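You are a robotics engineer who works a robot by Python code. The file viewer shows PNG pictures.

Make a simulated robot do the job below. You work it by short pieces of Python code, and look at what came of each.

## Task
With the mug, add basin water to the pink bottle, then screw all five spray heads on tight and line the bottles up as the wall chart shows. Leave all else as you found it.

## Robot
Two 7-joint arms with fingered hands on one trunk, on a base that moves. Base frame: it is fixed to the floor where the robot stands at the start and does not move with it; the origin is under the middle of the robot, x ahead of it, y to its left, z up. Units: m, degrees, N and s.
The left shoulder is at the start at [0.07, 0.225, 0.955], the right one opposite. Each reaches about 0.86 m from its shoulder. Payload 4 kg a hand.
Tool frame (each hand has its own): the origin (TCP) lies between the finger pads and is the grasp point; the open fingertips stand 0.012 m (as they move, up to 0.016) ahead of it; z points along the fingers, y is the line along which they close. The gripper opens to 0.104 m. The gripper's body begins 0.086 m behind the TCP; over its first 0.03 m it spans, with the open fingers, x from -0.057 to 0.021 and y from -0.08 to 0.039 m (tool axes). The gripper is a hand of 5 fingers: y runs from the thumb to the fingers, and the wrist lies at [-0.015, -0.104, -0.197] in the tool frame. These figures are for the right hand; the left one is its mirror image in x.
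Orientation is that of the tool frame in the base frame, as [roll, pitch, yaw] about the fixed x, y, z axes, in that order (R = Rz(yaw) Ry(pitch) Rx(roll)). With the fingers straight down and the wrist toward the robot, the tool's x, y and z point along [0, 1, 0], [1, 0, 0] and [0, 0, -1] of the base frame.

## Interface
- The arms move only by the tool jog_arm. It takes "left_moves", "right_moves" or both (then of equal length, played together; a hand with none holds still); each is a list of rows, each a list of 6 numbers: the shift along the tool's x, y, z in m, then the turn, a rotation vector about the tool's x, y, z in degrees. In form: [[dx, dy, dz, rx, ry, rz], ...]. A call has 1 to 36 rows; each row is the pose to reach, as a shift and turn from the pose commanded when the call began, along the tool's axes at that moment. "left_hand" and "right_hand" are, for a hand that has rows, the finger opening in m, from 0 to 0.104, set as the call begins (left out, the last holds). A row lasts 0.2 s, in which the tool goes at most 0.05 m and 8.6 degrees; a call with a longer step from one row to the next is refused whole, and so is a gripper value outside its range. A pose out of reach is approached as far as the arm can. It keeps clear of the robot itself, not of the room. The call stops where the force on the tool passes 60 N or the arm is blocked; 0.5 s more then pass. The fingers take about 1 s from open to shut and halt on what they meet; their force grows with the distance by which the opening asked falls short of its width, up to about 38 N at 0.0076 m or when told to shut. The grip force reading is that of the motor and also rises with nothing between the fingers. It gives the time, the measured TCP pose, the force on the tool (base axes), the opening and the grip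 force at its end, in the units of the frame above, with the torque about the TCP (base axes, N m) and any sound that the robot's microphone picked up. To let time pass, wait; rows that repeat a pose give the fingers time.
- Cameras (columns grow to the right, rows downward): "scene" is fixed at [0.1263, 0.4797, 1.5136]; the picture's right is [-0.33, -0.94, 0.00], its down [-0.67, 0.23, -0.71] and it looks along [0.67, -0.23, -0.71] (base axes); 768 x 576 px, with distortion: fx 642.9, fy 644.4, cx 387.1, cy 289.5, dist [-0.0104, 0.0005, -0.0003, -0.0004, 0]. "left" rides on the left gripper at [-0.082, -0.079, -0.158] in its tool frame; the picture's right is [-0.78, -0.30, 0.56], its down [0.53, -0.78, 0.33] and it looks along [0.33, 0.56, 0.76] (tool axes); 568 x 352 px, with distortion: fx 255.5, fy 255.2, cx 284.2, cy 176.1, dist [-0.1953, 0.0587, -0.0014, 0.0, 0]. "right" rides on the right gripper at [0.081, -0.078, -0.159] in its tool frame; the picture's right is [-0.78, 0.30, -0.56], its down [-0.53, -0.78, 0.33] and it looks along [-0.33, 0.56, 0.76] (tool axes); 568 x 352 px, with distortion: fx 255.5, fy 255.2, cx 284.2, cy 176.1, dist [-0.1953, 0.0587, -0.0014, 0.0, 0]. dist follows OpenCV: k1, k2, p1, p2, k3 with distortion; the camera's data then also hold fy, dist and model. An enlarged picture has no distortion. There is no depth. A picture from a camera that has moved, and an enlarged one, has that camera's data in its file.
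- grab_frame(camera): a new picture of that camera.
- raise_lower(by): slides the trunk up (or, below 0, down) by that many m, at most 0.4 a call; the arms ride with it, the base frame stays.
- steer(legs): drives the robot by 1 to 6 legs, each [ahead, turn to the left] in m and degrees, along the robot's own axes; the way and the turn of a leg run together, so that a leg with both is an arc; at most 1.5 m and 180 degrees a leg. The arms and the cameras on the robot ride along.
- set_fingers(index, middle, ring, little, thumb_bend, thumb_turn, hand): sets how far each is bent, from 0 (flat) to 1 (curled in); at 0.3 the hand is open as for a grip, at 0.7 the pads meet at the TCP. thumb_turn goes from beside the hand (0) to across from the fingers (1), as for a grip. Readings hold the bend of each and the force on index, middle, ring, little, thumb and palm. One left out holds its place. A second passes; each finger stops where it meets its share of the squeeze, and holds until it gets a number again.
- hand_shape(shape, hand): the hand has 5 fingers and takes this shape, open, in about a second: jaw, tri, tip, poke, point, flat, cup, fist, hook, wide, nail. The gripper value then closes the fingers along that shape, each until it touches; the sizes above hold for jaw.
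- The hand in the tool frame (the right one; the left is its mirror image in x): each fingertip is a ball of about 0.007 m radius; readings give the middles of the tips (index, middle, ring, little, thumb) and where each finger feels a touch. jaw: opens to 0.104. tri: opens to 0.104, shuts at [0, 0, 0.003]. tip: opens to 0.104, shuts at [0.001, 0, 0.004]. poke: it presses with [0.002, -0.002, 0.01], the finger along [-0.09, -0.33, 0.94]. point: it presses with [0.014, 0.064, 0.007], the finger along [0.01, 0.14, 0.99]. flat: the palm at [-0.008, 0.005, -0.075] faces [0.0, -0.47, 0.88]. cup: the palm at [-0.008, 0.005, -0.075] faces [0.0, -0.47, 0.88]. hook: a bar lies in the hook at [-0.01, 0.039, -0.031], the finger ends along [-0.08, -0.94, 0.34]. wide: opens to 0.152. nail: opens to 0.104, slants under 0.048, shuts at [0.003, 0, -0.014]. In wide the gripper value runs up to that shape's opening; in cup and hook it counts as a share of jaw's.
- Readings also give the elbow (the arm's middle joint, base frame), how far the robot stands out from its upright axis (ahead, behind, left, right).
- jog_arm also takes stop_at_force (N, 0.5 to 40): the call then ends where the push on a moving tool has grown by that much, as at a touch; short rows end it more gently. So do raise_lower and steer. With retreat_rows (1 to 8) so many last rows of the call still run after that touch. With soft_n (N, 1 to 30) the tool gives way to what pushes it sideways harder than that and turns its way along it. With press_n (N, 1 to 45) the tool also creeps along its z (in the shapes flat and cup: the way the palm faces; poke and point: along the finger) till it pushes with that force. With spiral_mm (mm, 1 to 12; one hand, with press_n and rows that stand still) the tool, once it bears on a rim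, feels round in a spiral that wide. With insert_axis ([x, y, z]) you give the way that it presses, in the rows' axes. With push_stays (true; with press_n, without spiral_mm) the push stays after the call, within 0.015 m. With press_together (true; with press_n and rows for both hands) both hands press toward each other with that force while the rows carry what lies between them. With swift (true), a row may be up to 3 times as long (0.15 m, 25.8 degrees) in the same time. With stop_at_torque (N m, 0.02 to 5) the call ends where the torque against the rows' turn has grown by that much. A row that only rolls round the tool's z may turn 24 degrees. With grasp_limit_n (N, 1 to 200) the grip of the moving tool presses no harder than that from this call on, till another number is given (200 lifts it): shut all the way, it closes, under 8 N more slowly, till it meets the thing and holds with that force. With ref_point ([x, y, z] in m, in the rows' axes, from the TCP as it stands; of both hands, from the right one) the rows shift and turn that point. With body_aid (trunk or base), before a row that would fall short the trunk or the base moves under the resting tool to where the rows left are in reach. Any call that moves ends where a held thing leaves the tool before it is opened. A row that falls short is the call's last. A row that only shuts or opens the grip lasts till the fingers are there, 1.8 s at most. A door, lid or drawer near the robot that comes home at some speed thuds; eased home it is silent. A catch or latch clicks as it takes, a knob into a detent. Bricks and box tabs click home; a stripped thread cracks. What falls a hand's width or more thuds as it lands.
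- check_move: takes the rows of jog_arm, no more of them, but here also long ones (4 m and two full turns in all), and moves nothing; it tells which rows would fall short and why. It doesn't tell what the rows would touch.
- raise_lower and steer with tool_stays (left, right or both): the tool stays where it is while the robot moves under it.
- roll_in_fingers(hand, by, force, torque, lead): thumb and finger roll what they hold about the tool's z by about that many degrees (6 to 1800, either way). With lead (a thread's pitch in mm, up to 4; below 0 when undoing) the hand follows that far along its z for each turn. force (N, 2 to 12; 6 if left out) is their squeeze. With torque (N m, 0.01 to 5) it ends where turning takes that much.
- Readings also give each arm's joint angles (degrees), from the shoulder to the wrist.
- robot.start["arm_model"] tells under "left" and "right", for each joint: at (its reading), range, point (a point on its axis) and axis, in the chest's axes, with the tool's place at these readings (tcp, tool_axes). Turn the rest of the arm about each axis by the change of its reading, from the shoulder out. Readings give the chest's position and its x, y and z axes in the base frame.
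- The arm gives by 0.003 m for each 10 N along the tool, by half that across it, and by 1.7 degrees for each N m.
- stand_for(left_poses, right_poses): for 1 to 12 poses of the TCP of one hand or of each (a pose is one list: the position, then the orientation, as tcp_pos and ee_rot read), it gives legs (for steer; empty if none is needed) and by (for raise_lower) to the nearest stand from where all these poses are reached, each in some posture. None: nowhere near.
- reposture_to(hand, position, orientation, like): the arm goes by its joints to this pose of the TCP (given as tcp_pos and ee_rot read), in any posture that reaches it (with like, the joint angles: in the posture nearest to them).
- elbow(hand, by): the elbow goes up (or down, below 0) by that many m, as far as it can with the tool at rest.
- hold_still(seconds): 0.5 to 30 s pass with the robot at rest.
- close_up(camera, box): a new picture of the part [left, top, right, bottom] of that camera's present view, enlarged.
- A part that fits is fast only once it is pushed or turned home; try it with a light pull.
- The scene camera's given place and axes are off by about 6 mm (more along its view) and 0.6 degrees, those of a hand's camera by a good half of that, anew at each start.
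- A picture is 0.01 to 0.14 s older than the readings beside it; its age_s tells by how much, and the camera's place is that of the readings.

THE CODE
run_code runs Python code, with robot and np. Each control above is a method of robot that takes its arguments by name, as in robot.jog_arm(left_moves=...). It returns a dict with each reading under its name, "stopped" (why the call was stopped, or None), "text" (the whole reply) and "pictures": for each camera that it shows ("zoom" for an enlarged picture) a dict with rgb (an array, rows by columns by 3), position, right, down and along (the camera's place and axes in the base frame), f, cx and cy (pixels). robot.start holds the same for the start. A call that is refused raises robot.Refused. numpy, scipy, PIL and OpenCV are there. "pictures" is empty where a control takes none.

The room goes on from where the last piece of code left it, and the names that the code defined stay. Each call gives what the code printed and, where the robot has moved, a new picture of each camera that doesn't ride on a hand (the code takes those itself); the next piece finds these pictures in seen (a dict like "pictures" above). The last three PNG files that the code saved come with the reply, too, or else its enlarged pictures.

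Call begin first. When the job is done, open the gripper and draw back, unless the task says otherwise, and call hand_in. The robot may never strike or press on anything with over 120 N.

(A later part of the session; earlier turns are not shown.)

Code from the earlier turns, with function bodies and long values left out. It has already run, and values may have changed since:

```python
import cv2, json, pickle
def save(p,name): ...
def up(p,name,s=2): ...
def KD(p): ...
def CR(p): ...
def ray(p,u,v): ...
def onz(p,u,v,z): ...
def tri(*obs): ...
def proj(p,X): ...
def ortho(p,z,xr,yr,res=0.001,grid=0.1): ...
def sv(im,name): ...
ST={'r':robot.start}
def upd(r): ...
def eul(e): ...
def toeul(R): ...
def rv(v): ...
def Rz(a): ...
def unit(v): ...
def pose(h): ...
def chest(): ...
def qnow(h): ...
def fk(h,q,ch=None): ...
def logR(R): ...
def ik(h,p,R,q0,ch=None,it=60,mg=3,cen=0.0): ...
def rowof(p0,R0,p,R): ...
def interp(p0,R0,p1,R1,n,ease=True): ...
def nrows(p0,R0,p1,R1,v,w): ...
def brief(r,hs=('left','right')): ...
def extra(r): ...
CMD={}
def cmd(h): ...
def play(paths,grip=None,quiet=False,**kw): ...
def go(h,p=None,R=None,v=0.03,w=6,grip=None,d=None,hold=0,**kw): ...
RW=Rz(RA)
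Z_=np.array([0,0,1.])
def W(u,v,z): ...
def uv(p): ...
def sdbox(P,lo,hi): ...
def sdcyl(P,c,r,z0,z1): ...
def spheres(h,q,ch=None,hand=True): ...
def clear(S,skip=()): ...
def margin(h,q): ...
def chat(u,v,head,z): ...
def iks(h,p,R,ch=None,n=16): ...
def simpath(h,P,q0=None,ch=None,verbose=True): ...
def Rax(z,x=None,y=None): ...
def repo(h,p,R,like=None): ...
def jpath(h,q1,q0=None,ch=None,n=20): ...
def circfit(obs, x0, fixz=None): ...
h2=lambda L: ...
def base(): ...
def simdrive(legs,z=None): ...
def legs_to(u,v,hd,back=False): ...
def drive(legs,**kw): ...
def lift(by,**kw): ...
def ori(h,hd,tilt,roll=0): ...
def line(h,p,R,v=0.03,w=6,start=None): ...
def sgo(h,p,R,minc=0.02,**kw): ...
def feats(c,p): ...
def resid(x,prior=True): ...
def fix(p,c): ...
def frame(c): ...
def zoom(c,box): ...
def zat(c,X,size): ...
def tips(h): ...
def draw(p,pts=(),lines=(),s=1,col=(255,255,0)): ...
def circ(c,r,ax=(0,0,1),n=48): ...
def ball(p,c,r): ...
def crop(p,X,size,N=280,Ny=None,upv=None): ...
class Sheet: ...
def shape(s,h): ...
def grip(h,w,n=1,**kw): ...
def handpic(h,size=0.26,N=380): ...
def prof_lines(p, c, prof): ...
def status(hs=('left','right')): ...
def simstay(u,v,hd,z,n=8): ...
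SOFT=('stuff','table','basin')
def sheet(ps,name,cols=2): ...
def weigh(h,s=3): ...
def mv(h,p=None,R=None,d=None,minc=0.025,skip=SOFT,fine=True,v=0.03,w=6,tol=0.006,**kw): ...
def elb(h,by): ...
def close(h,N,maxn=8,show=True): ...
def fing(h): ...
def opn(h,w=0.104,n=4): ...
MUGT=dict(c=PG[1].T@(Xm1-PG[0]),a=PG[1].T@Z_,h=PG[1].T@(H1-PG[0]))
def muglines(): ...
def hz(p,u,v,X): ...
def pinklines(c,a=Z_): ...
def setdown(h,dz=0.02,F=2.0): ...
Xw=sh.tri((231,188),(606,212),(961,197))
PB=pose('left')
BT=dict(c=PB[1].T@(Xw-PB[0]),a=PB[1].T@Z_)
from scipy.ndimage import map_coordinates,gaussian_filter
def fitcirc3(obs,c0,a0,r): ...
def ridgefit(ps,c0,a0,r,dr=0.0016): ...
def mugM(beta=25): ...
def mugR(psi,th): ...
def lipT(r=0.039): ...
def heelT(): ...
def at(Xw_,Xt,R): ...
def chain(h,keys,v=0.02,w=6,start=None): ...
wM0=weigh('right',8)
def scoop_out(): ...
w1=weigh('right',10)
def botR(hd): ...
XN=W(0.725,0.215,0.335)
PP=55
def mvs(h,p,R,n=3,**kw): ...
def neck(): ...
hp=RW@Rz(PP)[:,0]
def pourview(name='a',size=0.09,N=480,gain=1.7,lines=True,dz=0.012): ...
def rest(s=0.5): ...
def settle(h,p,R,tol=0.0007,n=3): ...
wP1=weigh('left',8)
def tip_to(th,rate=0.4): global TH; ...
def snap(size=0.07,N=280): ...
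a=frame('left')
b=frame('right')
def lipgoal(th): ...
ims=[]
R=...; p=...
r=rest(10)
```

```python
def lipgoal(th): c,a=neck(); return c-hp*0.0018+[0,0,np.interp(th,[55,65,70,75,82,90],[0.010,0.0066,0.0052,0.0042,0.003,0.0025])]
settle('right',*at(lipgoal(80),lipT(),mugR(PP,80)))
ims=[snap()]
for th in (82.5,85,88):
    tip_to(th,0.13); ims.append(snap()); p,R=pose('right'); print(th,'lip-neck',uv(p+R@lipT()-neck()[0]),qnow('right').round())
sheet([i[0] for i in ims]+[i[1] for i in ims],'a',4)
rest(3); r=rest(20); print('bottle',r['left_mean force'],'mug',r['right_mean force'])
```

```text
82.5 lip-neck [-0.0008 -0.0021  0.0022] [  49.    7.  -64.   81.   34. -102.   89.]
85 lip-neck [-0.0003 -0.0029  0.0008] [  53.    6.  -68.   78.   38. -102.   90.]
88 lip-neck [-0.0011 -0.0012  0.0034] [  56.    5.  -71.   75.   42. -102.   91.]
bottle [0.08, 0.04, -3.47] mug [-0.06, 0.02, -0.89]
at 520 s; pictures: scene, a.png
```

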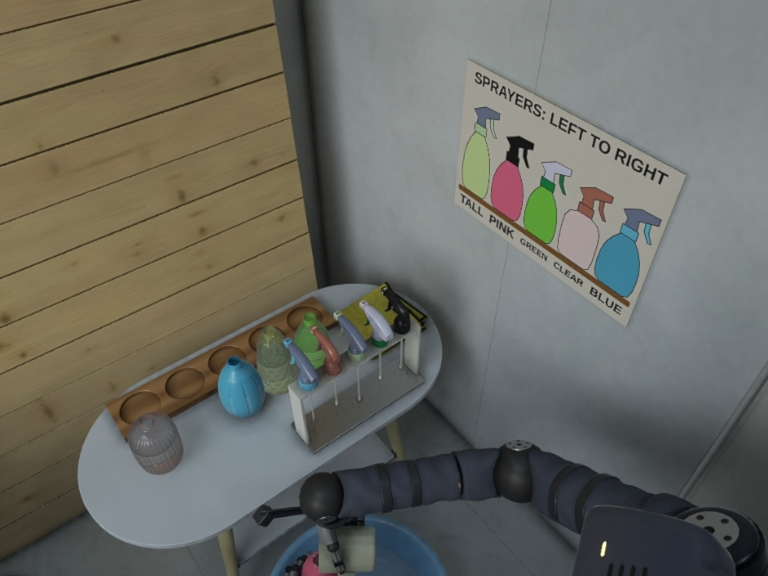

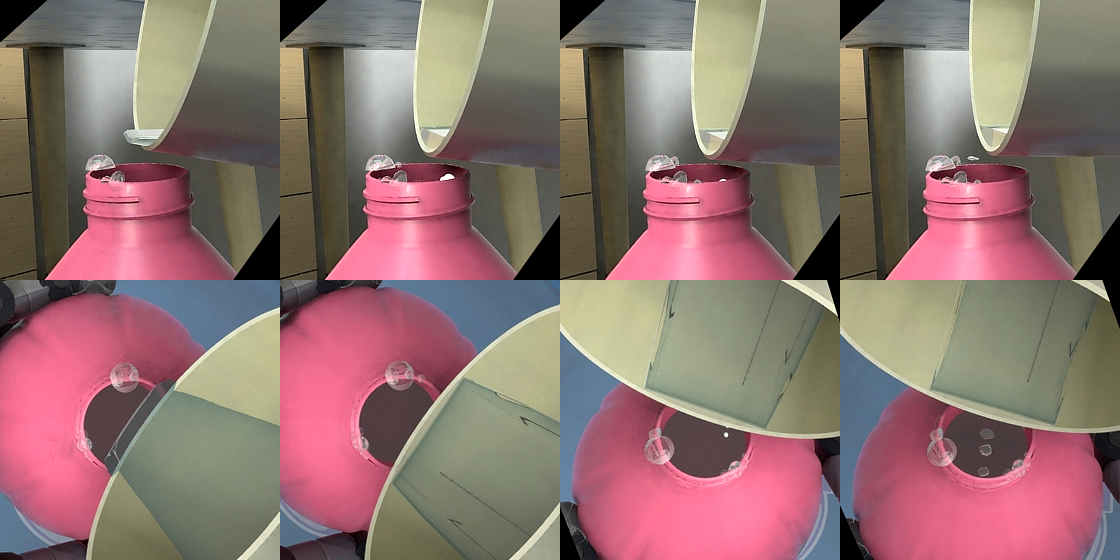

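```python
c,a=neck()
mv('right',*at(c+[0,0,0.012],lipT(),mugR(PP,80)),v=0.004,w=2,fine=False)
mv('right',*at(c+[0,0,0.03]-hp*0.01,lipT(),mugR(PP,62)),v=0.006,w=3,fine=False)
mv('right',*at(c+W(-0.01,-0.07,0.03),lipT(),mugR(PP,62)),v=0.012,w=3,fine=False)
rest(4)
pl,Rl=cmd('left'); PL_POUR=(pl.copy(),Rl.copy())
mvs('left',W(0.765,0.30,0.36),Rl,2,v=0.012); status()
if simstay(*base()[:3],0.65): lift(0.65-base()[3],tool_stays='both')
status()
PSI=40; hd=RW@Rz(PSI)[:,0]; HS=W(0.655,0.135,0.011)-hd*0.05
keys=[at(HS+[0,0,0.22],heelT(),mugR(PSI,60)),at(HS+[0,0,0.07],heelT(),mugR(PSI,84)),at(HS,heelT(),mugR(PSI,84)),at(HS,heelT(),mugR(PSI,44)),at(HS+[0,0,0.12],heelT(),mugR(PSI,40))]
P=chain('right',keys); Q,me,w=simpath('right',P); print(min(clear(spheres('right',q),SOFT+('floor',)) for q in Q))
pl,Rl=pose('left'); SLf=np.vstack([spheres('left',qnow('left')),np.r_[pl,0.075],np.r_[pl+[0,0,0.06],0.04]])
def mutual(Sa,Sb): return (np.linalg.norm(Sa[:,None,:3]-Sb[None,:,:3],axis=2)-Sa[:,None,3]-Sb[None,:,3]).min()
print('mutual',min(mutual(np.vstack([spheres('right',q),np.r_[k[0],0.06],np.r_[k[0]+k[1]@MUGT['h'],0.03]]),SLf) for q,k in zip(Q,P)))
```

```text
l uv [0.7661 0.2999 0.3592] q [8, 17, -12, 74, 108, -33, -13] clr (0.112, 'shelf', 6) F [ 0.   0.4 -4. ] M [-0.02 -0.05  0.  ] w 0.0755 g 19.9
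r uv [0.6824 0.1113 0.3811] q [42, 33, -64, 107, 36, -80, 96] clr (0.055, 'wall', 6) F [ 0.5 -0.2 -0.5] M [ 0.   -0.02  0.02] w 0.0652 g 18.3
 stay left err 0.0001 (0.029, 'shelf', 6) [ 12.  34. -23.  96.  88. -22.  29.]
 stay right err 0.0000 (0.053, 'wall', 6) [ 53.  33. -57. 115.  48. -95.  98.]
l uv [0.7661 0.2999 0.3592] q [8, 17, -12, 74, 108, -33, -13] clr (0.112, 'shelf', 6) F [ 0.   0.4 -4. ] M [-0.02 -0.05  0.  ] w 0.0755 g 19.9
r uv [0.6824 0.1113 0.3811] q [42, 33, -64, 107, 36, -80, 96] clr (0.055, 'wall', 6) F [ 0.5 -0.2 -0.5] M [ 0.   -0.02  0.02] w 0.0652 g 18.3
sim right err 0.0138 clear (-0.031, 'basin', 16, 25) margin 5 q [ 18.  34. -74.  92. -15. -42. 141.]
(0.052, 'wall', 6)
mutual 0.009730258172690756
at 534 s; pictures: scene
```

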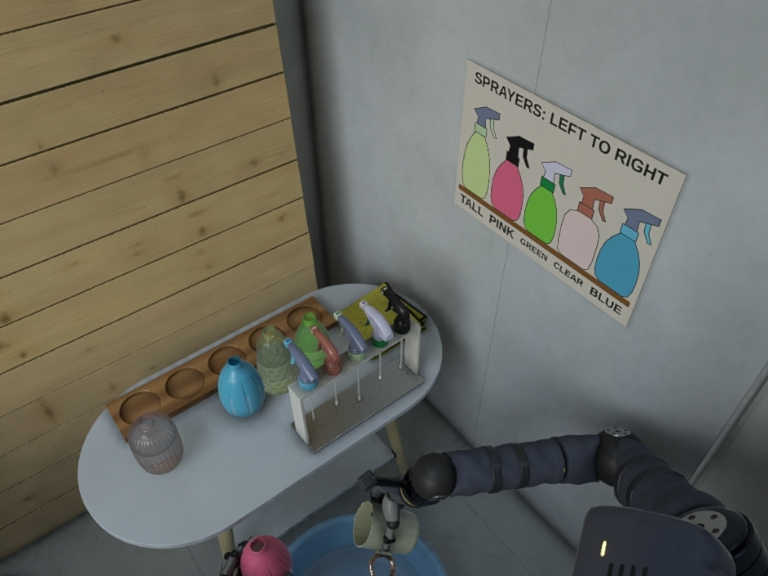

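```python
elb('left',-0.02); elb('right',-0.08)
mvs('left',W(0.785,0.35,0.42),botR(-66),2,v=0.012,w=4)
if simstay(*base()[:3],0.66): lift(0.66-base()[3],tool_stays='both')
status()
P=chain('right',keys); Q,me,w=simpath('right',P); print(min(clear(spheres('right',q),SOFT+('floor',)) for q in Q))
pl,Rl=pose('left'); SLf=np.vstack([spheres('left',qnow('left')),np.r_[pl,0.075],np.r_[pl+[0,0,0.06],0.04]])
print('mutual',min(mutual(np.vstack([spheres('right',q),np.r_[k[0],0.06],np.r_[k[0]+k[1]@MUGT['h'],0.03]]),SLf) for q,k in zip(Q,P)))
```

```text
elbow left [0.3138 0.4644 0.4549] [8, 14, -7, 74, 102, -37, -11] 
elbow right [ 0.4108 -0.1553  0.4867] [24, 19, -37, 107, 22, -92, 75] 
 stay left err 0.0001 (0.063, 'shelf', 6) [  8.  26.  -7. 103.  63. -32.  49.]
 stay right err 0.0000 (0.121, 'wall', 6) [  34.   17.  -33.  115.   28. -109.   78.]
lift None left_touch: [[-0.0049, 0.0441, 0.0009], [0.0112, 0.045, 0.0052], [0.0267, 0.0433, 0.0006], -, [0.0021, -0.0408, 0.0009]] | right_touch: [[0.006, 0.0405, 0.004], [-0.0113, 0.0397, 0.0041], [-0.0268, 0.0399, 0.0013], -, [0.0002, -0.0333, 0.0026]] base [0.1917 0.16   2.0169 0.6633]
l uv [0.7858 0.3492 0.4208] q [8, 26, -7, 103, 63, -32, 48] clr (0.065, 'shelf', 6) F [-0.7  0.1 -3.3] M [-0.03  0.01 -0.01] w 0.0755 g 20.0
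r uv [0.6833 0.1121 0.3833] q [33, 17, -33, 115, 28, -109, 78] clr (0.137, 'wall', 6) F [-0.7  0.7 -0.4] M [ 0.01 -0.03  0.01] w 0.0652 g 18.1
sim right err 0.0002 clear (-0.034, 'basin', 16, 23) margin 7 q [ -1.  28. -41. 114.  -2. -56. 103.]
(0.111, 'wall', 6)
mutual 0.0830169598549415
at 541 s; pictures: scene
```

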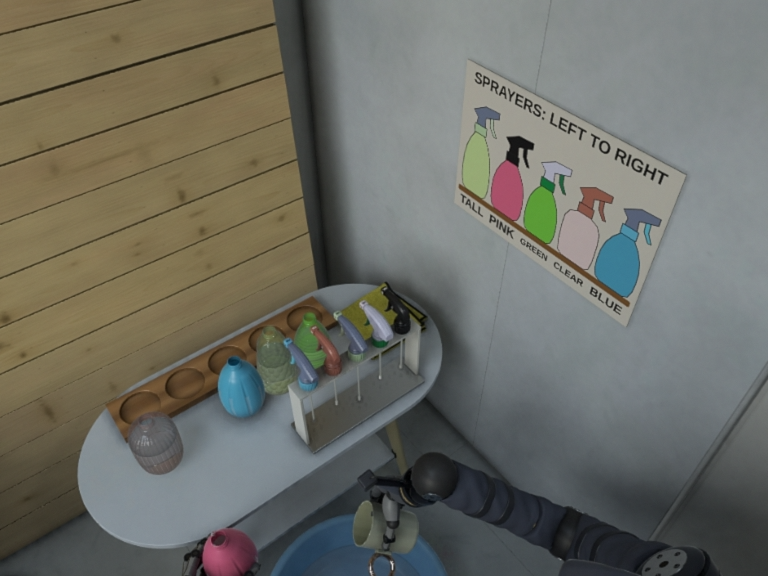

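```python
PSI=45; hd=RW@Rz(PSI)[:,0]; HS=W(0.675,0.172,0.011)-hd*0.045
mv('right',*at(HS+[0,0,0.20],heelT(),mugR(PSI,62)),fine=False,v=0.02)
mv('right',*at(HS+[0,0,0.06],heelT(),mugR(PSI,84)),v=0.02)
r=mv('right',*at(HS,heelT(),mugR(PSI,84)),v=0.005,stop_at_force=3.5,fine=False); print(weigh('right',3)); p,R=pose('right'); print('heel',uv(p+R@heelT()))
scoop_out(); weigh('right',3); w2=weigh('right',15); print('full',w2,'ml',(wM0[2]-w2[2])/9.81*1000,'bottle',ST['r']['left_mean force']); fing('right'); status()
p,R=pose('right'); sheet([frame('right'),draw(zat('right',p+R@MUGT['c'],0.16),[],muglines()[:1])],'a')
```

```text
[ 0.05  0.02 -0.19]
heel [0.6445 0.1413 0.0122]
None left_touch: [[-0.0047, 0.044, 0.0001], [0.0109, 0.0444, 0.0045], [0.0266, 0.043, 0.0013], -, [0.0007, -0.0407, 0.0019]] | right_touch: [[0.0064, 0.0408, 0.003], [-0.011, 0.0406, 0.0043], [-0.0278, 0.0
full [ 0.05  0.   -2.03] ml 124.36289500509682 bottle [-0.03, -0.05, -3.47]
r w 0.0648 g 18.1 ff [11.5, 5.6, 2.6, 0.1, 19.3, 0.1] bend [0.41, 0.41, 0.41, 0.46, 0.5, 1.0] touch [[0.0059, 0.0413, 0.0046], [-0.0113, 0.0408, 0.0046], [-0.0271, 0.04, -0.0003], None, [-0.0007, -0.0341, 0.0026]] F [ 0.5  0.5 -1.8]
l uv [0.7861 0.3485 0.4194] q [8, 26, -7, 104, 63, -32, 48] clr (0.066, 'shelf', 6) F [-0.3  0.9 -4.4] M [ 0.   -0.02  0.01] w 0.0755 g 19.8
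r uv [0.6411 0.1439 0.2043] q [20, 38, -70, 108, -13, -43, 136] clr (0.028, 'wall', 6) F [ 0.5  0.5 -1.8] M [ 0.02 -0.06 -0.01] w 0.0648 g 18.1
at 578 s; pictures: scene, a.png
```

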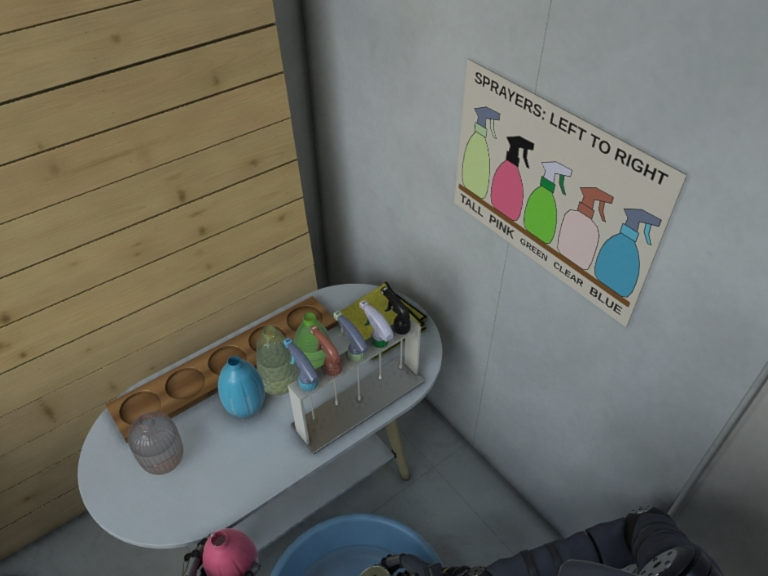

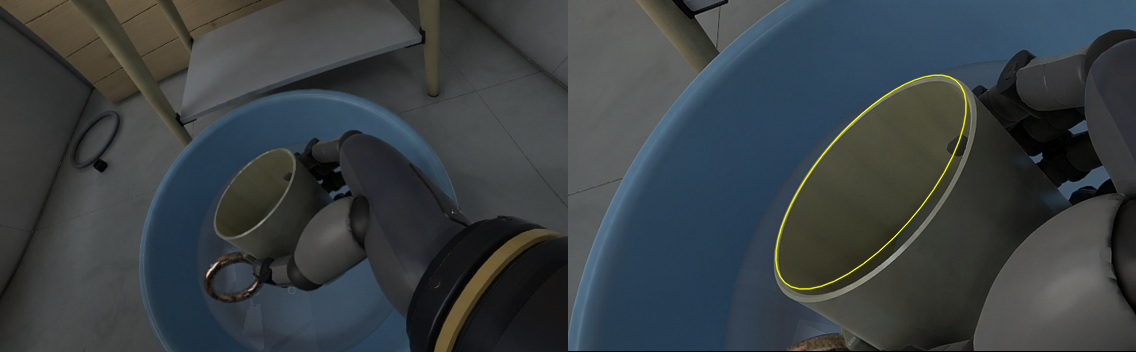

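```python
elb('right',-0.08)
mv('right',*at(W(0.72,0.16,0.27),lipT(),mugR(45,42)),v=0.012,w=3,fine=False)
if simstay(*base()[:3],0.77): lift(0.77-base()[3],tool_stays='both')
mvs('right',*at(XN+W(-0.02,-0.06,0.05),lipT(),mugR(PP,46)),n=2,v=0.01,w=3); status()
pl,Rl=PL_POUR
mvs('left',W(0.76,0.295,0.41),Rl,2,v=0.012,w=4); status(('left',))
mvs('left',pl+W(0,0.045,0.005),Rl,3,v=0.015); mv('left',pl,Rl,v=0.012)
c,a=neck(); mv('right',*at(c-hp*0.008+[0,0,0.020],lipT(),mugR(PP,52)),v=0.008,w=2); status()
sh=pourview(size=0.11,N=560)
```

```text
elbow right [ 0.251  -0.1511  0.345 ] [-8, 18, -30, 108, 3, -40, 84] 
 stay left err 0.0001 (0.065, 'shelf', 6) [  6.  22. -10.  87.  92. -24.  11.]
 stay right err 0.0000 (0.138, 'wall', 6) [  2.  16. -31.  97.   7. -50.  81.]
lift None left_touch: [[-0.005, 0.0435, 0.0009], [0.0108, 0.045, 0.0051], [0.0265, 0.0429, 0.0014], -, [0.0004, -0.0408, 0.0018]] | right_touch: [[0.0066, 0.0412, 0.0037], [-0.0107, 0.0413, 0.0033], [-0.0268, 0.0399, -0.0002], -, [-0.0006, -0.0325, 0.0032]] base [0.1936 0.1604 2.0169 0.7678]
l uv [0.7859 0.3482 0.42  ] q [6, 22, -10, 87, 91, -24, 13] clr (0.086, 'shelf', 6) F [ 0.6 -0.2 -4.1] M [-0.04 -0.02  0.  ] w 0.0755 g 20.3
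r uv [0.6679 0.1114 0.388 ] q [11, 24, -31, 115, 24, -73, 74] clr (0.097, 'wall', 6) F [ 0.3 -0.1 -2.7] M [ 0.03  0.01 -0.01] w 0.0648 g 18.6
l uv [0.7575 0.2943 0.4114] q [6, 20, -13, 87, 94, -30, 7] clr (0.096, 'shelf', 6) F [ 0.3  0.4 -3.5] M [-0.03 -0.01 -0.06] w 0.0757 g 20.5
l uv [0.7247 0.2134 0.2457] q [7, -2, 0, 53, 109, -41, -43] clr (0.209, 'shelf', 0) F [-0.3 -1.  -3.2] M [-0.02  0.02 -0.02] w 0.0757 g 19.4
r uv [0.6854 0.1742 0.3638] q [18, 13, -38, 104, 16, -78, 76] clr (0.155, 'wall', 6) F [ 0.1 -0.  -2.4] M [ 0.05 -0.02  0.02] w 0.0648 g 17.8
at 606 s; pictures: scene, a.png
```

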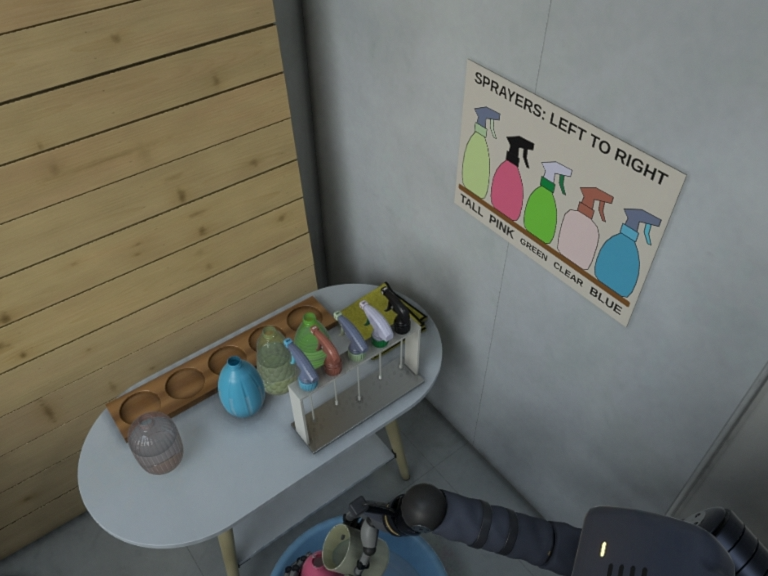

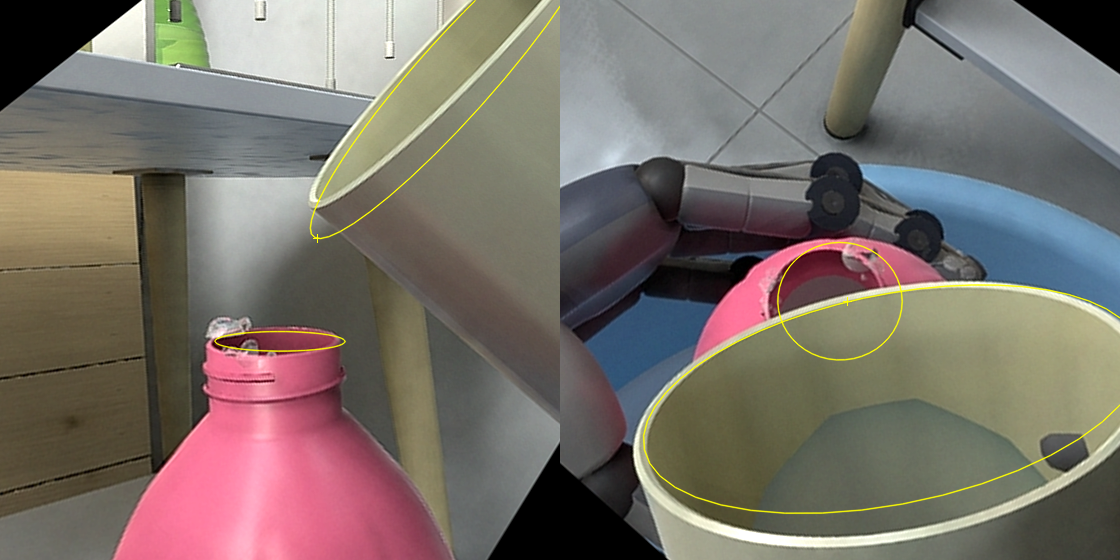

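```python
Xn=sh.tri((273,343),(827,303)); c,a=neck(); print('neck diff',uv(Xn-c))
p,R=pose('left'); BT['c']=R.T@(Xn-p)
p,R=pose('right')
P=[(309,198),(325,160),(380,95),(458,5),(320,211),(380,165),(460,95),(545,8),(635,445),(660,400),(740,337),(840,300),(950,283),(1050,289),(1110,312),(665,505),(740,542),(830,553),(950,547),(1050,520),(1115,490)]
c1,a1=fitcirc3([sh.ob(*x) for x in P],p+R@MUGT['c'],R@MUGT['a'],0.039)
print(R.T@(c1-p),R.T@a1); MUGT['c']=R.T@(c1-p); MUGT['a']=R.T@a1
sh.show('b',lines=[circ(c1,0.039,a1),circ(Xn,0.0128)])
def lipgoal(th): c,a=neck(); return c-hp*0.0012+[0,0,np.interp(th,[55,65,70,75,82,90],[0.0115,0.0078,0.0064,0.0054,0.0042,0.0037])]
mv('right',*at(lipgoal(58),lipT(),mugR(PP,58)),v=0.003,w=1); TH=58.
sh=pourview(size=0.08,N=480)
```

```text
tri uv [0.7235 0.2229 0.3345] err mm [0.8 0.8]
neck diff [-0.0015  0.0022 -0.0005]
fit rms px 6.836970314852886
[ 0.0344  0.0034 -0.015 ] [ 0.9588 -0.0079 -0.284 ]
at 613 s; pictures: scene, b.png, a.png
```

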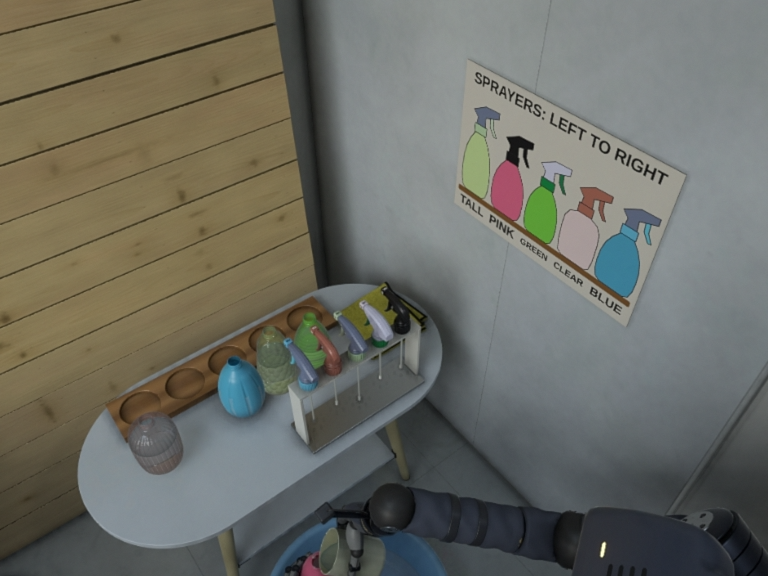

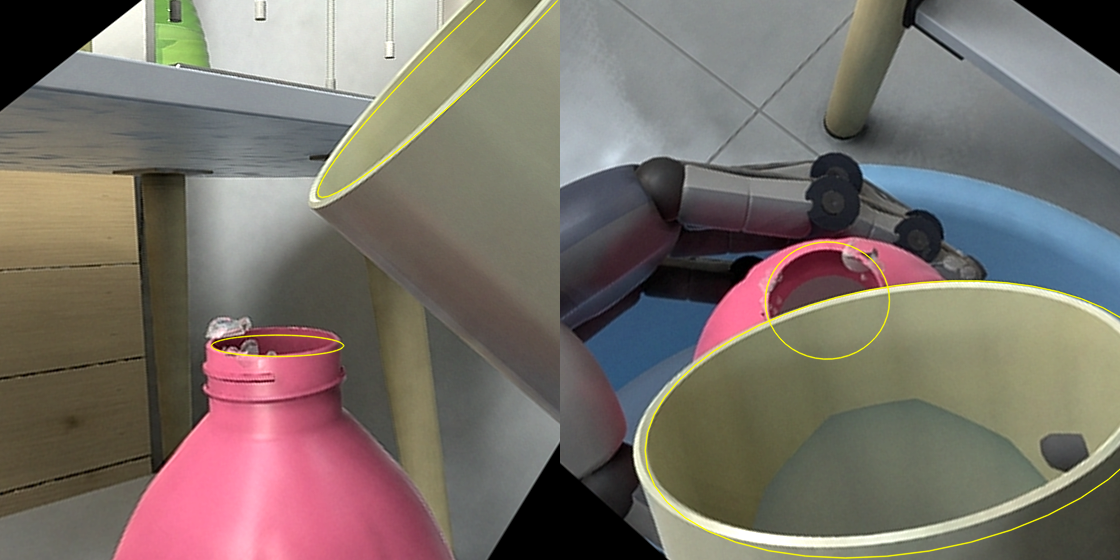

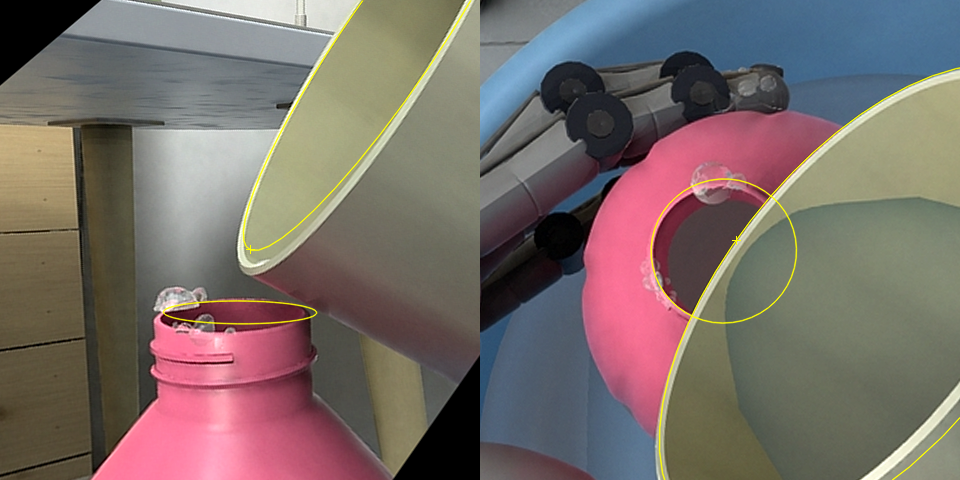

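```python
mv('right',d=[0,0,0.004],v=0.002)
sh=pourview(size=0.125,N=560,name='b',dz=0.03); p,R=pose('right')
from scipy.optimize import differential_evolution
def fproj(p,X):
    c=(X-p['position'])@np.array([p['right'],p['down'],p['along']]).T; return np.c_[c[:,1]/c[:,2]*p['f']+p['cy'],c[:,0]/c[:,2]*p['f']+p['cx']].T
def ridgeDE(ps,c0,a0,r,dr=0.0014,rng=6,shift=True):
    G=[gaussian_filter(cv2.cvtColor(p['rgb'],cv2.COLOR_RGB2GRAY).astype(float),1.5) for p in ps]
    RG=[np.clip(g-gaussian_filter(g,5),-15,25) for g in G]
    b1=unit(np.cross(a0,[0.3,0.5,0.8])); b2=np.cross(a0,b1)
    def un(x): return c0+x[:3]*1e-3,unit(a0+(x[3]*b1+x[4]*b2)*0.02)
    def f(x):
        c,a=un(x); C=circ(c,r,a,100); return -sum(map_coordinates(g,fproj(p,C),order=1).mean() for p,g in zip(ps,RG))
    s=differential_evolution(f,[(-rng,rng)]*5,seed=1,maxiter=60,popsize=14,tol=1e-3); print('ridge',s.fun,s.x); return un(s.x)
c1,a1=ridgeDE(sh.c,p+R@MUGT['c'],R@MUGT['a'],0.0383)
print(R.T@(c1-p),R.T@a1); sh.show('b',lines=[circ(c1,0.0383,a1),circ(neck()[0],0.0128)])
```

```text
ridge -37.07755797711625 [-1.387   0.7135 -0.0241  0.1192  1.8231]
[ 0.0348  0.0021 -0.0143] [ 0.9685 -0.003  -0.2492]
at 618 s; pictures: scene, b.png
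```

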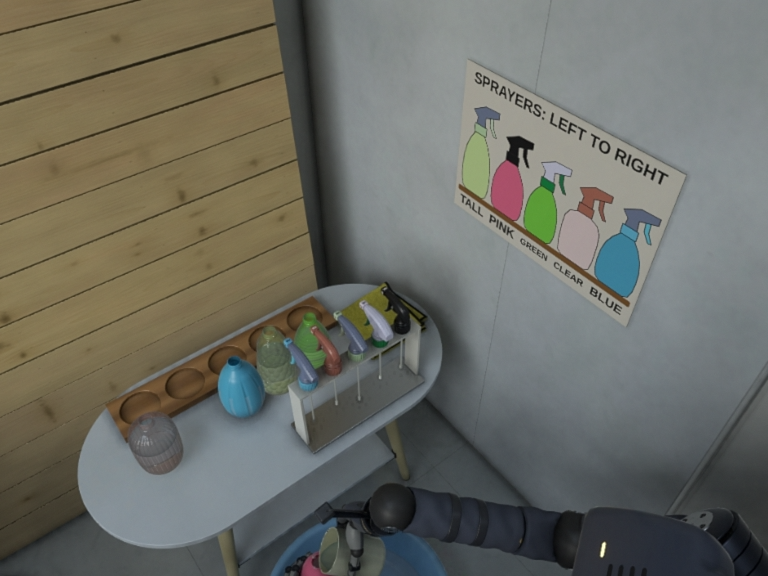

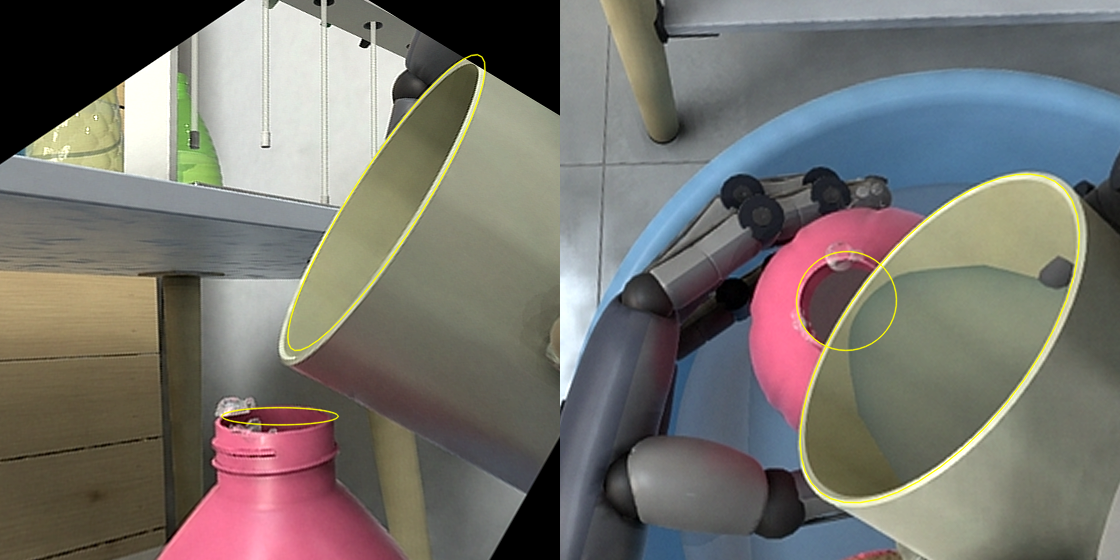

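```python
MUGT['c']=R.T@(c1-p); MUGT['a']=R.T@a1
def lipgoal(th): c,a=neck(); return c+hp*np.interp(th,[66,75],[0.0,-0.0014])+[0,0,0.0027+np.interp(th,[55,60,65,70,75,82,90],[0.011,0.0095,0.0076,0.006,0.005,0.0038,0.0033])]
mv('right',*at(lipgoal(60),lipT(),mugR(PP,60)),v=0.002,w=0.5); TH=60.
ims=[snap()]
for th in (62.5,65,67.5):
    tip_to(th,0.11); ims.append(snap()); p,R=pose('right'); print(th,'lip-neck',uv(p+R@lipT()-neck()[0]),qnow('right').round())
sheet([i[0] for i in ims]+[i[1] for i in ims],'a',4)
```

```text
62.5 lip-neck [ 0.0007 -0.0005  0.0103] [ 29.   8. -45.  95.  15. -92.  80.]
65 lip-neck [ 0.0002 -0.0011  0.009 ] [ 33.  10. -49.  93.  19. -93.  83.]
67.5 lip-neck [ 0.0016 -0.0005  0.0104] [ 34.   8. -49.  91.  19. -96.  82.]
at 637 s; pictures: scene, a.png
```

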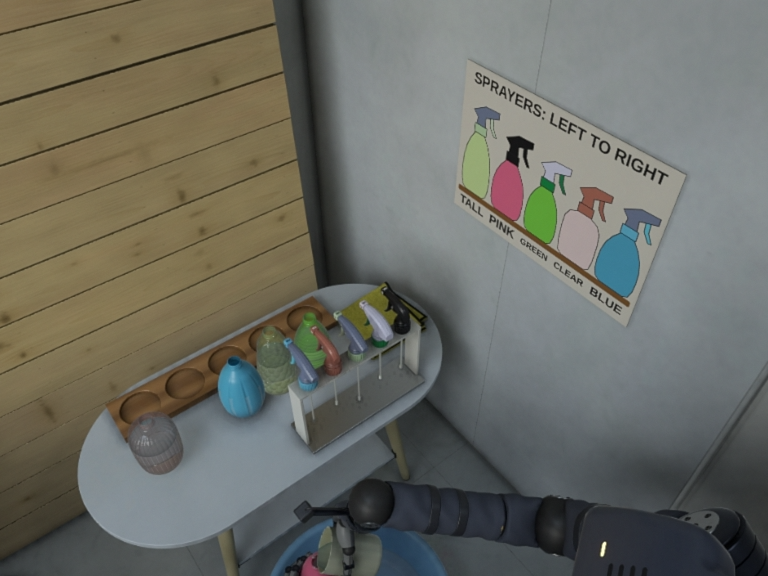

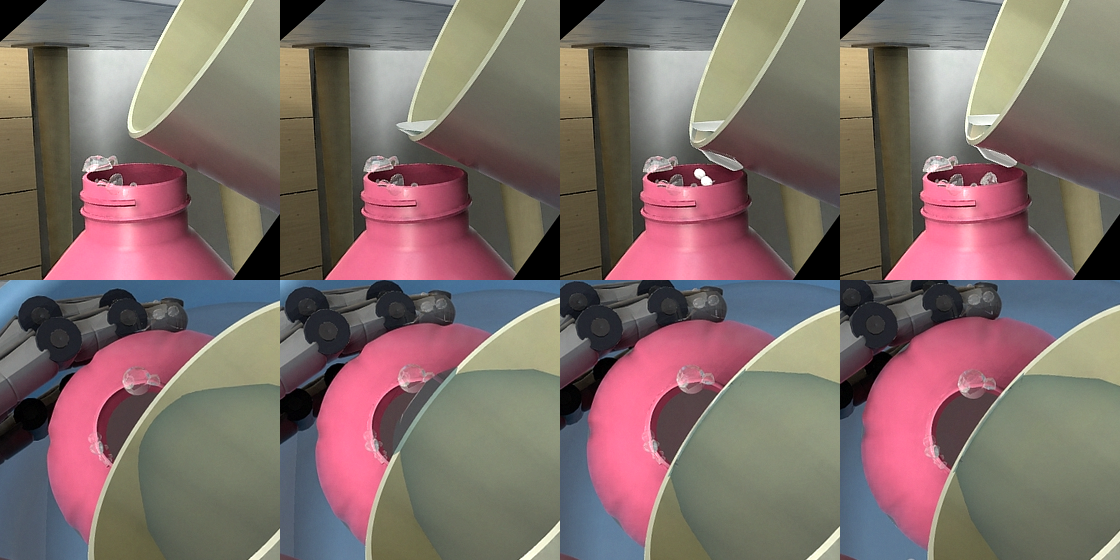

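```python
ims=[]
for th in (71,74.5,78,81.5,85,88.5,92):
    tip_to(th,0.11 if th<86 else 0.15); ims.append(snap()); p,R=pose('right'); print(th,'lip-neck',uv(p+R@lipT()-neck()[0]),qnow('right').round())
rest(6); ims.append(snap())
sheet([i[0] for i in ims],'a',4); sheet([i[1] for i in ims[::2]],'b',4)
r=rest(20); print('bottle',r['left_mean force'],'mug',r['right_mean force'])
```

```text
71 lip-neck [-0.0002  0.0008  0.0093] [ 38.   8. -53.  89.  22. -98.  84.]
74.5 lip-neck [-0.001  -0.0026  0.0082] [ 44.   9. -60.  86.  29. -99.  88.]
78 lip-neck [-0.0006 -0.0018  0.0083] [  48.    8.  -63.   82.   32. -101.   90.]
81.5 lip-neck [-0.0021 -0.0009  0.0061] [  52.    6.  -68.   79.   37. -102.   91.]
85 lip-neck [-0.0009 -0.0014  0.0066] [  55.    5.  -71.   74.   41. -102.   91.]
88.5 lip-neck [-0.0009 -0.0025  0.0062] [  57.    2.  -71.   70.   42. -105.   90.]
92 lip-neck [-0.0017 -0.0031  0.0067] [  60.    0.  -75.   66.   46. -105.   90.]
bottle [-0.01, 0.0, -4.63] mug [0.02, -0.06, -0.89]
at 711 s; pictures: scene, a.png, b.png
```

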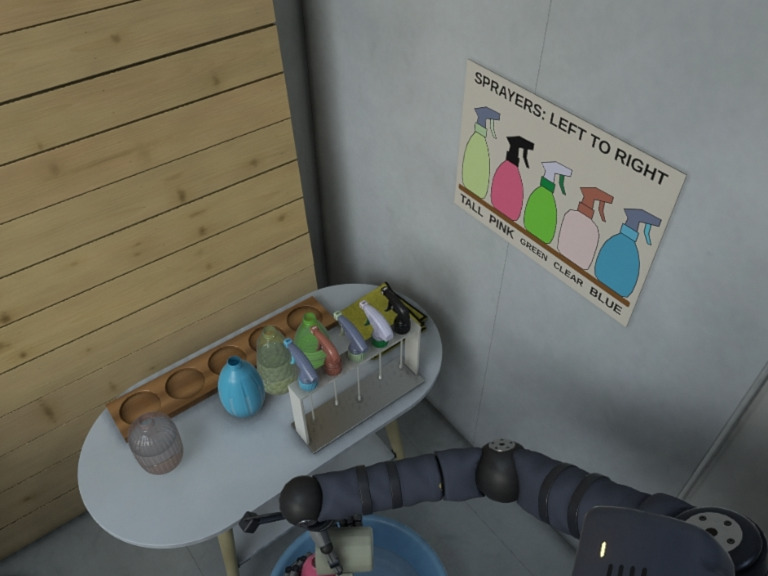

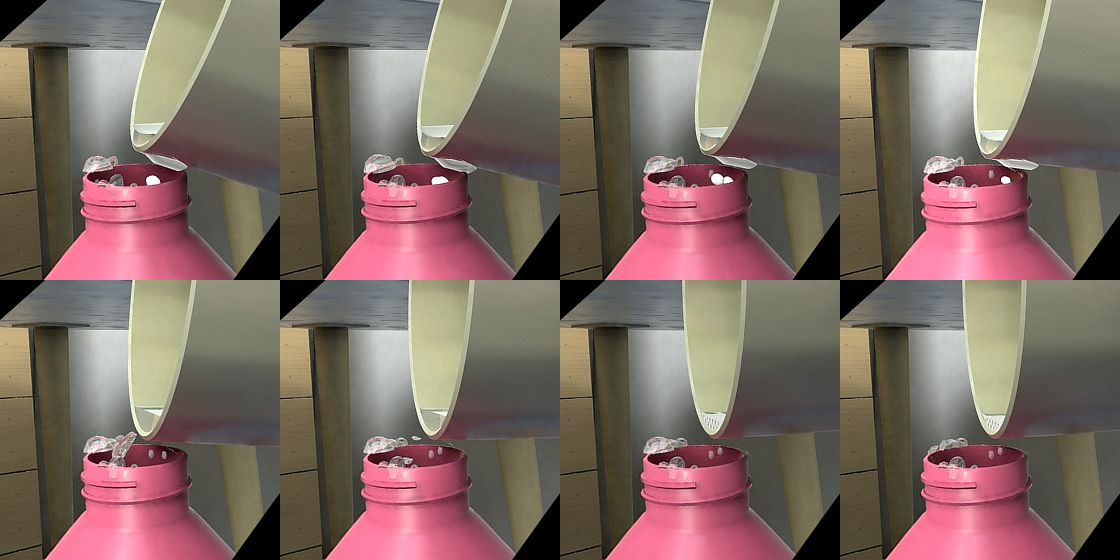

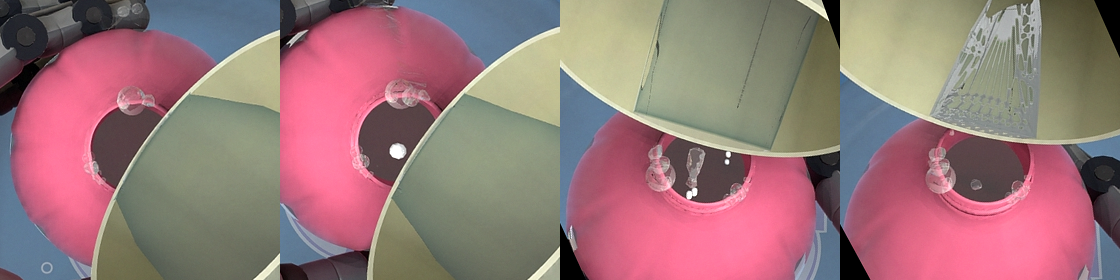

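```python
def lipgoal(th): c,a=neck(); return c-hp*0.0014+[0,0,0.0065]
tip_to(99,0.35); rest(6)
c,a=neck()
mv('right',*at(c+[0,0,0.012],lipT(),mugR(PP,85)),v=0.004,w=2,fine=False)
mv('right',*at(c+[0,0,0.03]-hp*0.01,lipT(),mugR(PP,62)),v=0.006,w=3,fine=False)
elb('right',-0.06)
mv('right',*at(c+W(0.0,-0.09,0.05),lipT(),mugR(40,50)),v=0.012,w=3,fine=False)
rest(8)
g0=PB[1].T@(np.r_[Xw[:2],PB[0][2]-0.005]-PB[0]); BT['a']=unit(BT['c']-g0); print('tilt in hand',np.degrees(np.arccos(BT['a']@(PB[1].T@Z_))))
pl,Rl=cmd('left')
mvs('left',W(0.765,0.295,0.40),botR(-76),2,v=0.012); mvs('left',W(0.79,0.30,0.50),botR(-55),2,v=0.012,w=4); status()
mv('left',*at(W(0.90,0.235,0.5534+0.02),BT['c'],botR(-50)),v=0.012,w=4); fing('left')
c,a=neck()
sh=Sheet([zat('left',c-[0,0,0.05],0.3),zat('scene',c-[0,0,0.07],0.3),zat('right',c-[0,0,0.07],0.3)],c-[0,0,0.07],0.19,N=380,cols=3,name='a',lines=pinklines(c),gain=1.3)
```

```text
elbow right [ 0.5114 -0.1605  0.5691] [49, 22, -71, 99, 36, -84, 101] 
tilt in hand 4.596810154714428
l uv [0.7883 0.3013 0.5018] q [5, 9, -7, 108, 24, -35, 66] clr (0.156, 'shelf', 6) F [-0.4 -0.3 -5. ] M [-0.04 -0.01 -0.01] w 0.0757 g 20.1
r uv [0.6811 0.1018 0.3862] q [38, 38, -65, 114, 26, -77, 116] clr (0.034, 'wall', 6) F [-0.3 -0.6 -1.3] M [0.04 0.04 0.01] w 0.0646 g 17.9
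l w 0.0757 g 20.0 ff [11.4, 6.6, 1.9, 0.2, 20.1, 0.1] bend [0.39, 0.37, 0.38, 0.43, 0.46, 1.0] touch [[-0.005, 0.0438, 0.0019], [0.0125, 0.0452, 0.0043], [0.0268, 0.0427, 0.0012], None, [0.002, -0.0397, 0.0007]] F [ 0.4 -0.1 -4.7]
at 752 s; pictures: scene, a.png
```

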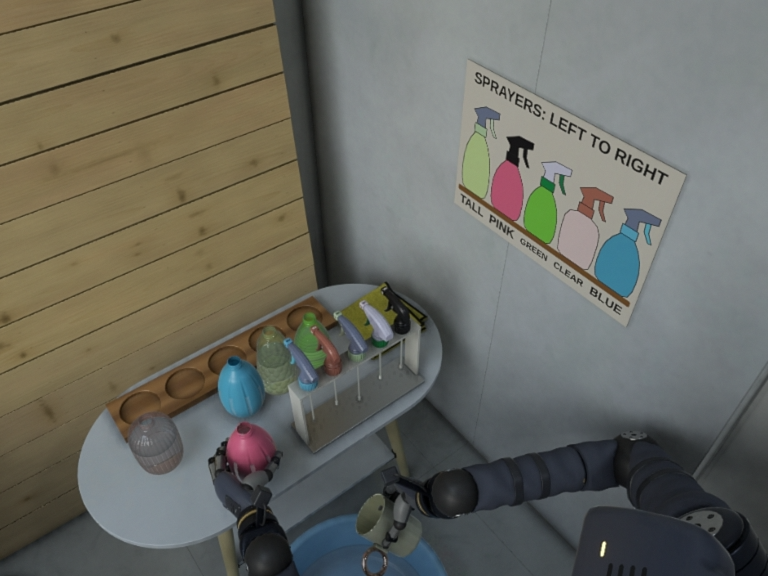

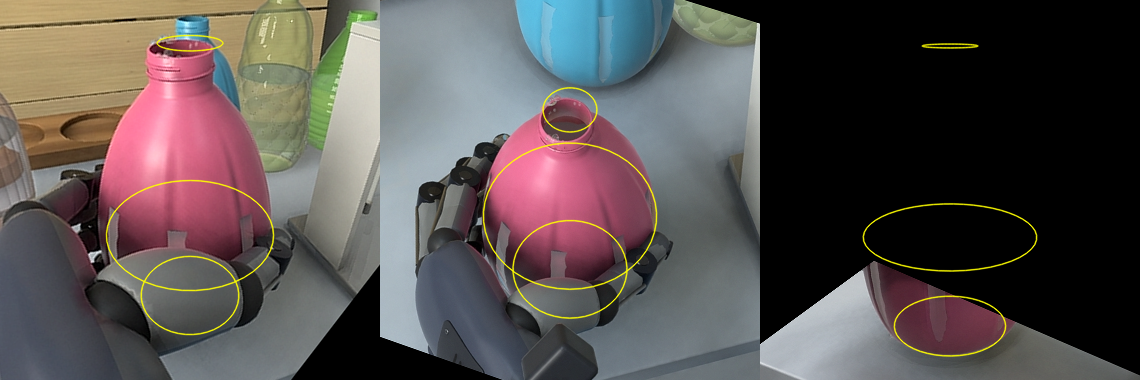

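```python
Xn=sh.tri((181,48),(567,120)); p,R=pose('left'); BT['c']=R.T@(Xn-p); BT['a']=unit(BT['c']-g0); print('tilt in hand',np.degrees(np.arccos(BT['a']@(PB[1].T@Z_))))
XA=W(0.905,0.23,0.5534)
mv('left',*at(XA+[0,0,0.008],BT['c'],botR(-50)),v=0.006,w=2)
def setdown(h,dz=0.02,F=2.5,tgt=-0.6):
    r=mv(h,d=[0,0,-dz],v=0.002,stop_at_force=F,fine=False,tol=0.05)
    for i in range(5):
        f=weigh(h,1.0); print('  z %.4f'%pose(h)[0][2],'F',uv(f).round(2))
        if f[2]>tgt: break
        CMD.pop(h,None); mv(h,d=[0,0,-0.001],fine=False)
    return f
setdown('left',F=3.5)
opn('left',0.09,3); opn('left',0.104,3); rest(1)
p,R=pose('left'); mv('left',p-R[:,2]*0.09+[0,0,0.01],fine=False,v=0.012)
sh=Sheet([zat('left',XA,0.12),zat('scene',XA,0.12)],XA,0.08,N=380,cols=3,name='a',lines=[circ(XA,0.0128)],gain=1.3); status()
```

```text
tri uv [0.8955 0.2392 0.5713] err mm [1.2 1.2]
tilt in hand 8.218255547461405
>> stopped in row 9 (left hand): the force on the tool changed by as much as was asked; the commanded pose now lies on the row's line, as far along as the tool got
stopped: stopped in row 9 (left hand): the force on the tool changed by as much
  z 0.4670 F [-0.08 -0.6  -1.02]
  z 0.4689 F [ 1.28 -0.51  0.15]
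l uv [0.8512 0.2916 0.5079] q [18, 16, -21, 99, 6, -37, 94] clr (0.121, 'shelf', 6) F [ 0.6 -0.4  0. ] M [-0.05  0.02  0.01] w 0.1018 g 0.1
r uv [0.681  0.1017 0.3865] q [38, 38, -65, 114, 26, -77, 116] clr (0.034, 'wall', 6) F [-1.3 -0.  -1.7] M [-0.05  0.01 -0.02] w 0.0645 g 17.9
at 767 s; pictures: scene, a.png
```

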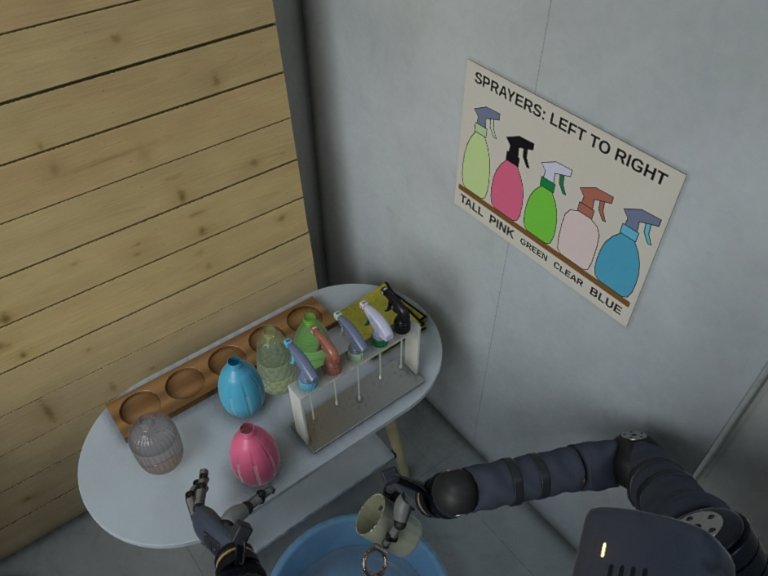

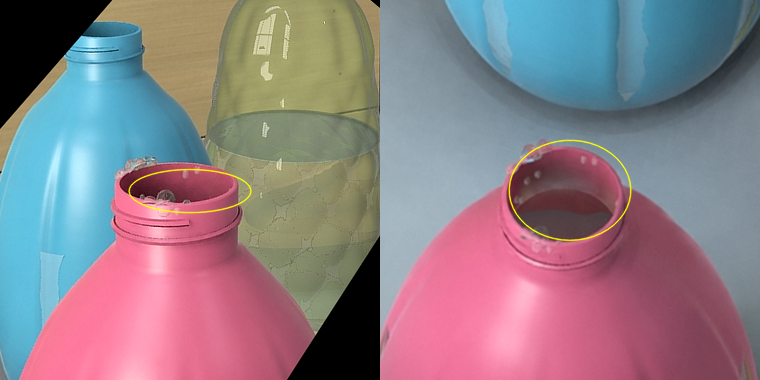

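```python
XP=sh.tri((177,187),(560,198))
elb('right',-0.12)
mvs('left',W(0.80,0.40,0.74),ori('left',-30,25),3)
mvs('right',*at(W(0.75,0.17,0.54),MUGT['c'],mugR(5,10)),n=3,v=0.02); status()
if simstay(0.1925,0.16,28,0.77): drive([[0,26]],tool_stays='both')
if simstay(0.1925,0.16,28,0.68): lift(0.68-base()[3],tool_stays='both')
status()
XB=W(0.93,0.398,0.505); RB=mugR(-13,0)
keys=[at(W(0.80,0.36,0.54),MUGT['c'],RB),at(XB+[0,0,0.015],MUGT['c'],RB)]
P=chain('right',keys); Q,me,w=simpath('right',P)
pl,Rl=pose('left'); SLf=np.vstack([spheres('left',qnow('left')),np.r_[pl,0.065]])
print('mutual',min(mutual(spheres('right',q),SLf) for q in Q))
p,R=cmd('right'); print(robot.check_move(right_moves=[rowof(p,R,*k) for k in keys])['text'])
```

```text
tri uv [0.9028 0.2334 0.5552] err mm [0.7 0.7]
elbow right [ 0.3325 -0.0826  0.446 ] [8, 5, -20, 114, 3, -89, 72] 
l uv [0.7984 0.3977 0.7379] q [39, 19, -11, 124, 3, -93, 96] clr (0.105, 'shelf', 6) F [0.1 0.3 0.3] M [ 0.03 -0.02  0.03] w 0.1018 g 0.0
r uv [0.7481 0.1759 0.5014] q [18, 5, -51, 109, -42, -81, 137] clr (0.202, 'wall', 6) F [-0.3 -0.3 -1.3] M [0. 0. 0.] w 0.0647 g 18.3
 stay left err 0.0000 (0.102, 'shelf', 6) [ 51.  -4. -33. 101.   2. -79.  98.]
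 stay right err 0.0000 (0.171, 'wall', 6) [  2.  25. -33. 128. -44. -91. 144.]
drive None right_touch: [[0.0072, 0.0412, 0.0044], [-0.0104, 0.0413, 0.0045], [-0.0275, 0.0392, -0.001], -, [-0.0008, -0.0336, 0.0025]] base [ 0.1913  0.1594 27.9481  0.7698]
 stay left err 0.0000 (0.11, 'shelf', 6) [ 64.  -8. -28.  96.   6. -87.  95.]
 stay right err 0.0000 (0.171, 'wall', 6) [  12.   22.  -30.  138.  -38. -103.  128.]
lift None right_touch: [[0.0055, 0.041, 0.0042], [-0.0112, 0.0396, 0.0037], [-0.0266, 0.0405, 0.0002], -, [-0.001, -0.0334, 0.0037]] base [ 0.1922  0.1604 27.9238  0.6796]
l uv [0.7995 0.397  0.7417] q [64, -8, -28, 96, 6, -87, 95] clr (0.112, 'shelf', 6) F [-0.6 -0.4  0.4] M [ 0.01 -0.01 -0.01] w 0.1018 g 0.0
r uv [0.7482 0.1742 0.5037] q [12, 22, -30, 138, -38, -103, 128] clr (0.21, 'wall', 6) F [-0.2 -0.8 -0.9] M [-0.02 -0.    0.02] w 0.0646 g 18.0
sim right err 0.0000 clear (-0.005, 'stuff', 16, 21) margin 5 q [ 56. -13. -35.  40. -56. -87. 167.]
mutual 0.050178832460997636
every row is in reach
right fingertips at the last pose, as now bent (base frame): [[0.792, 0.634, 0.487], [0.788, 0.632, 0.47], [0.781, 0.628, 0.456], [0.765, 0.624, 0.443], [0.747, 0.705, 0.48]]
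at 784 s; pictures: scene
```

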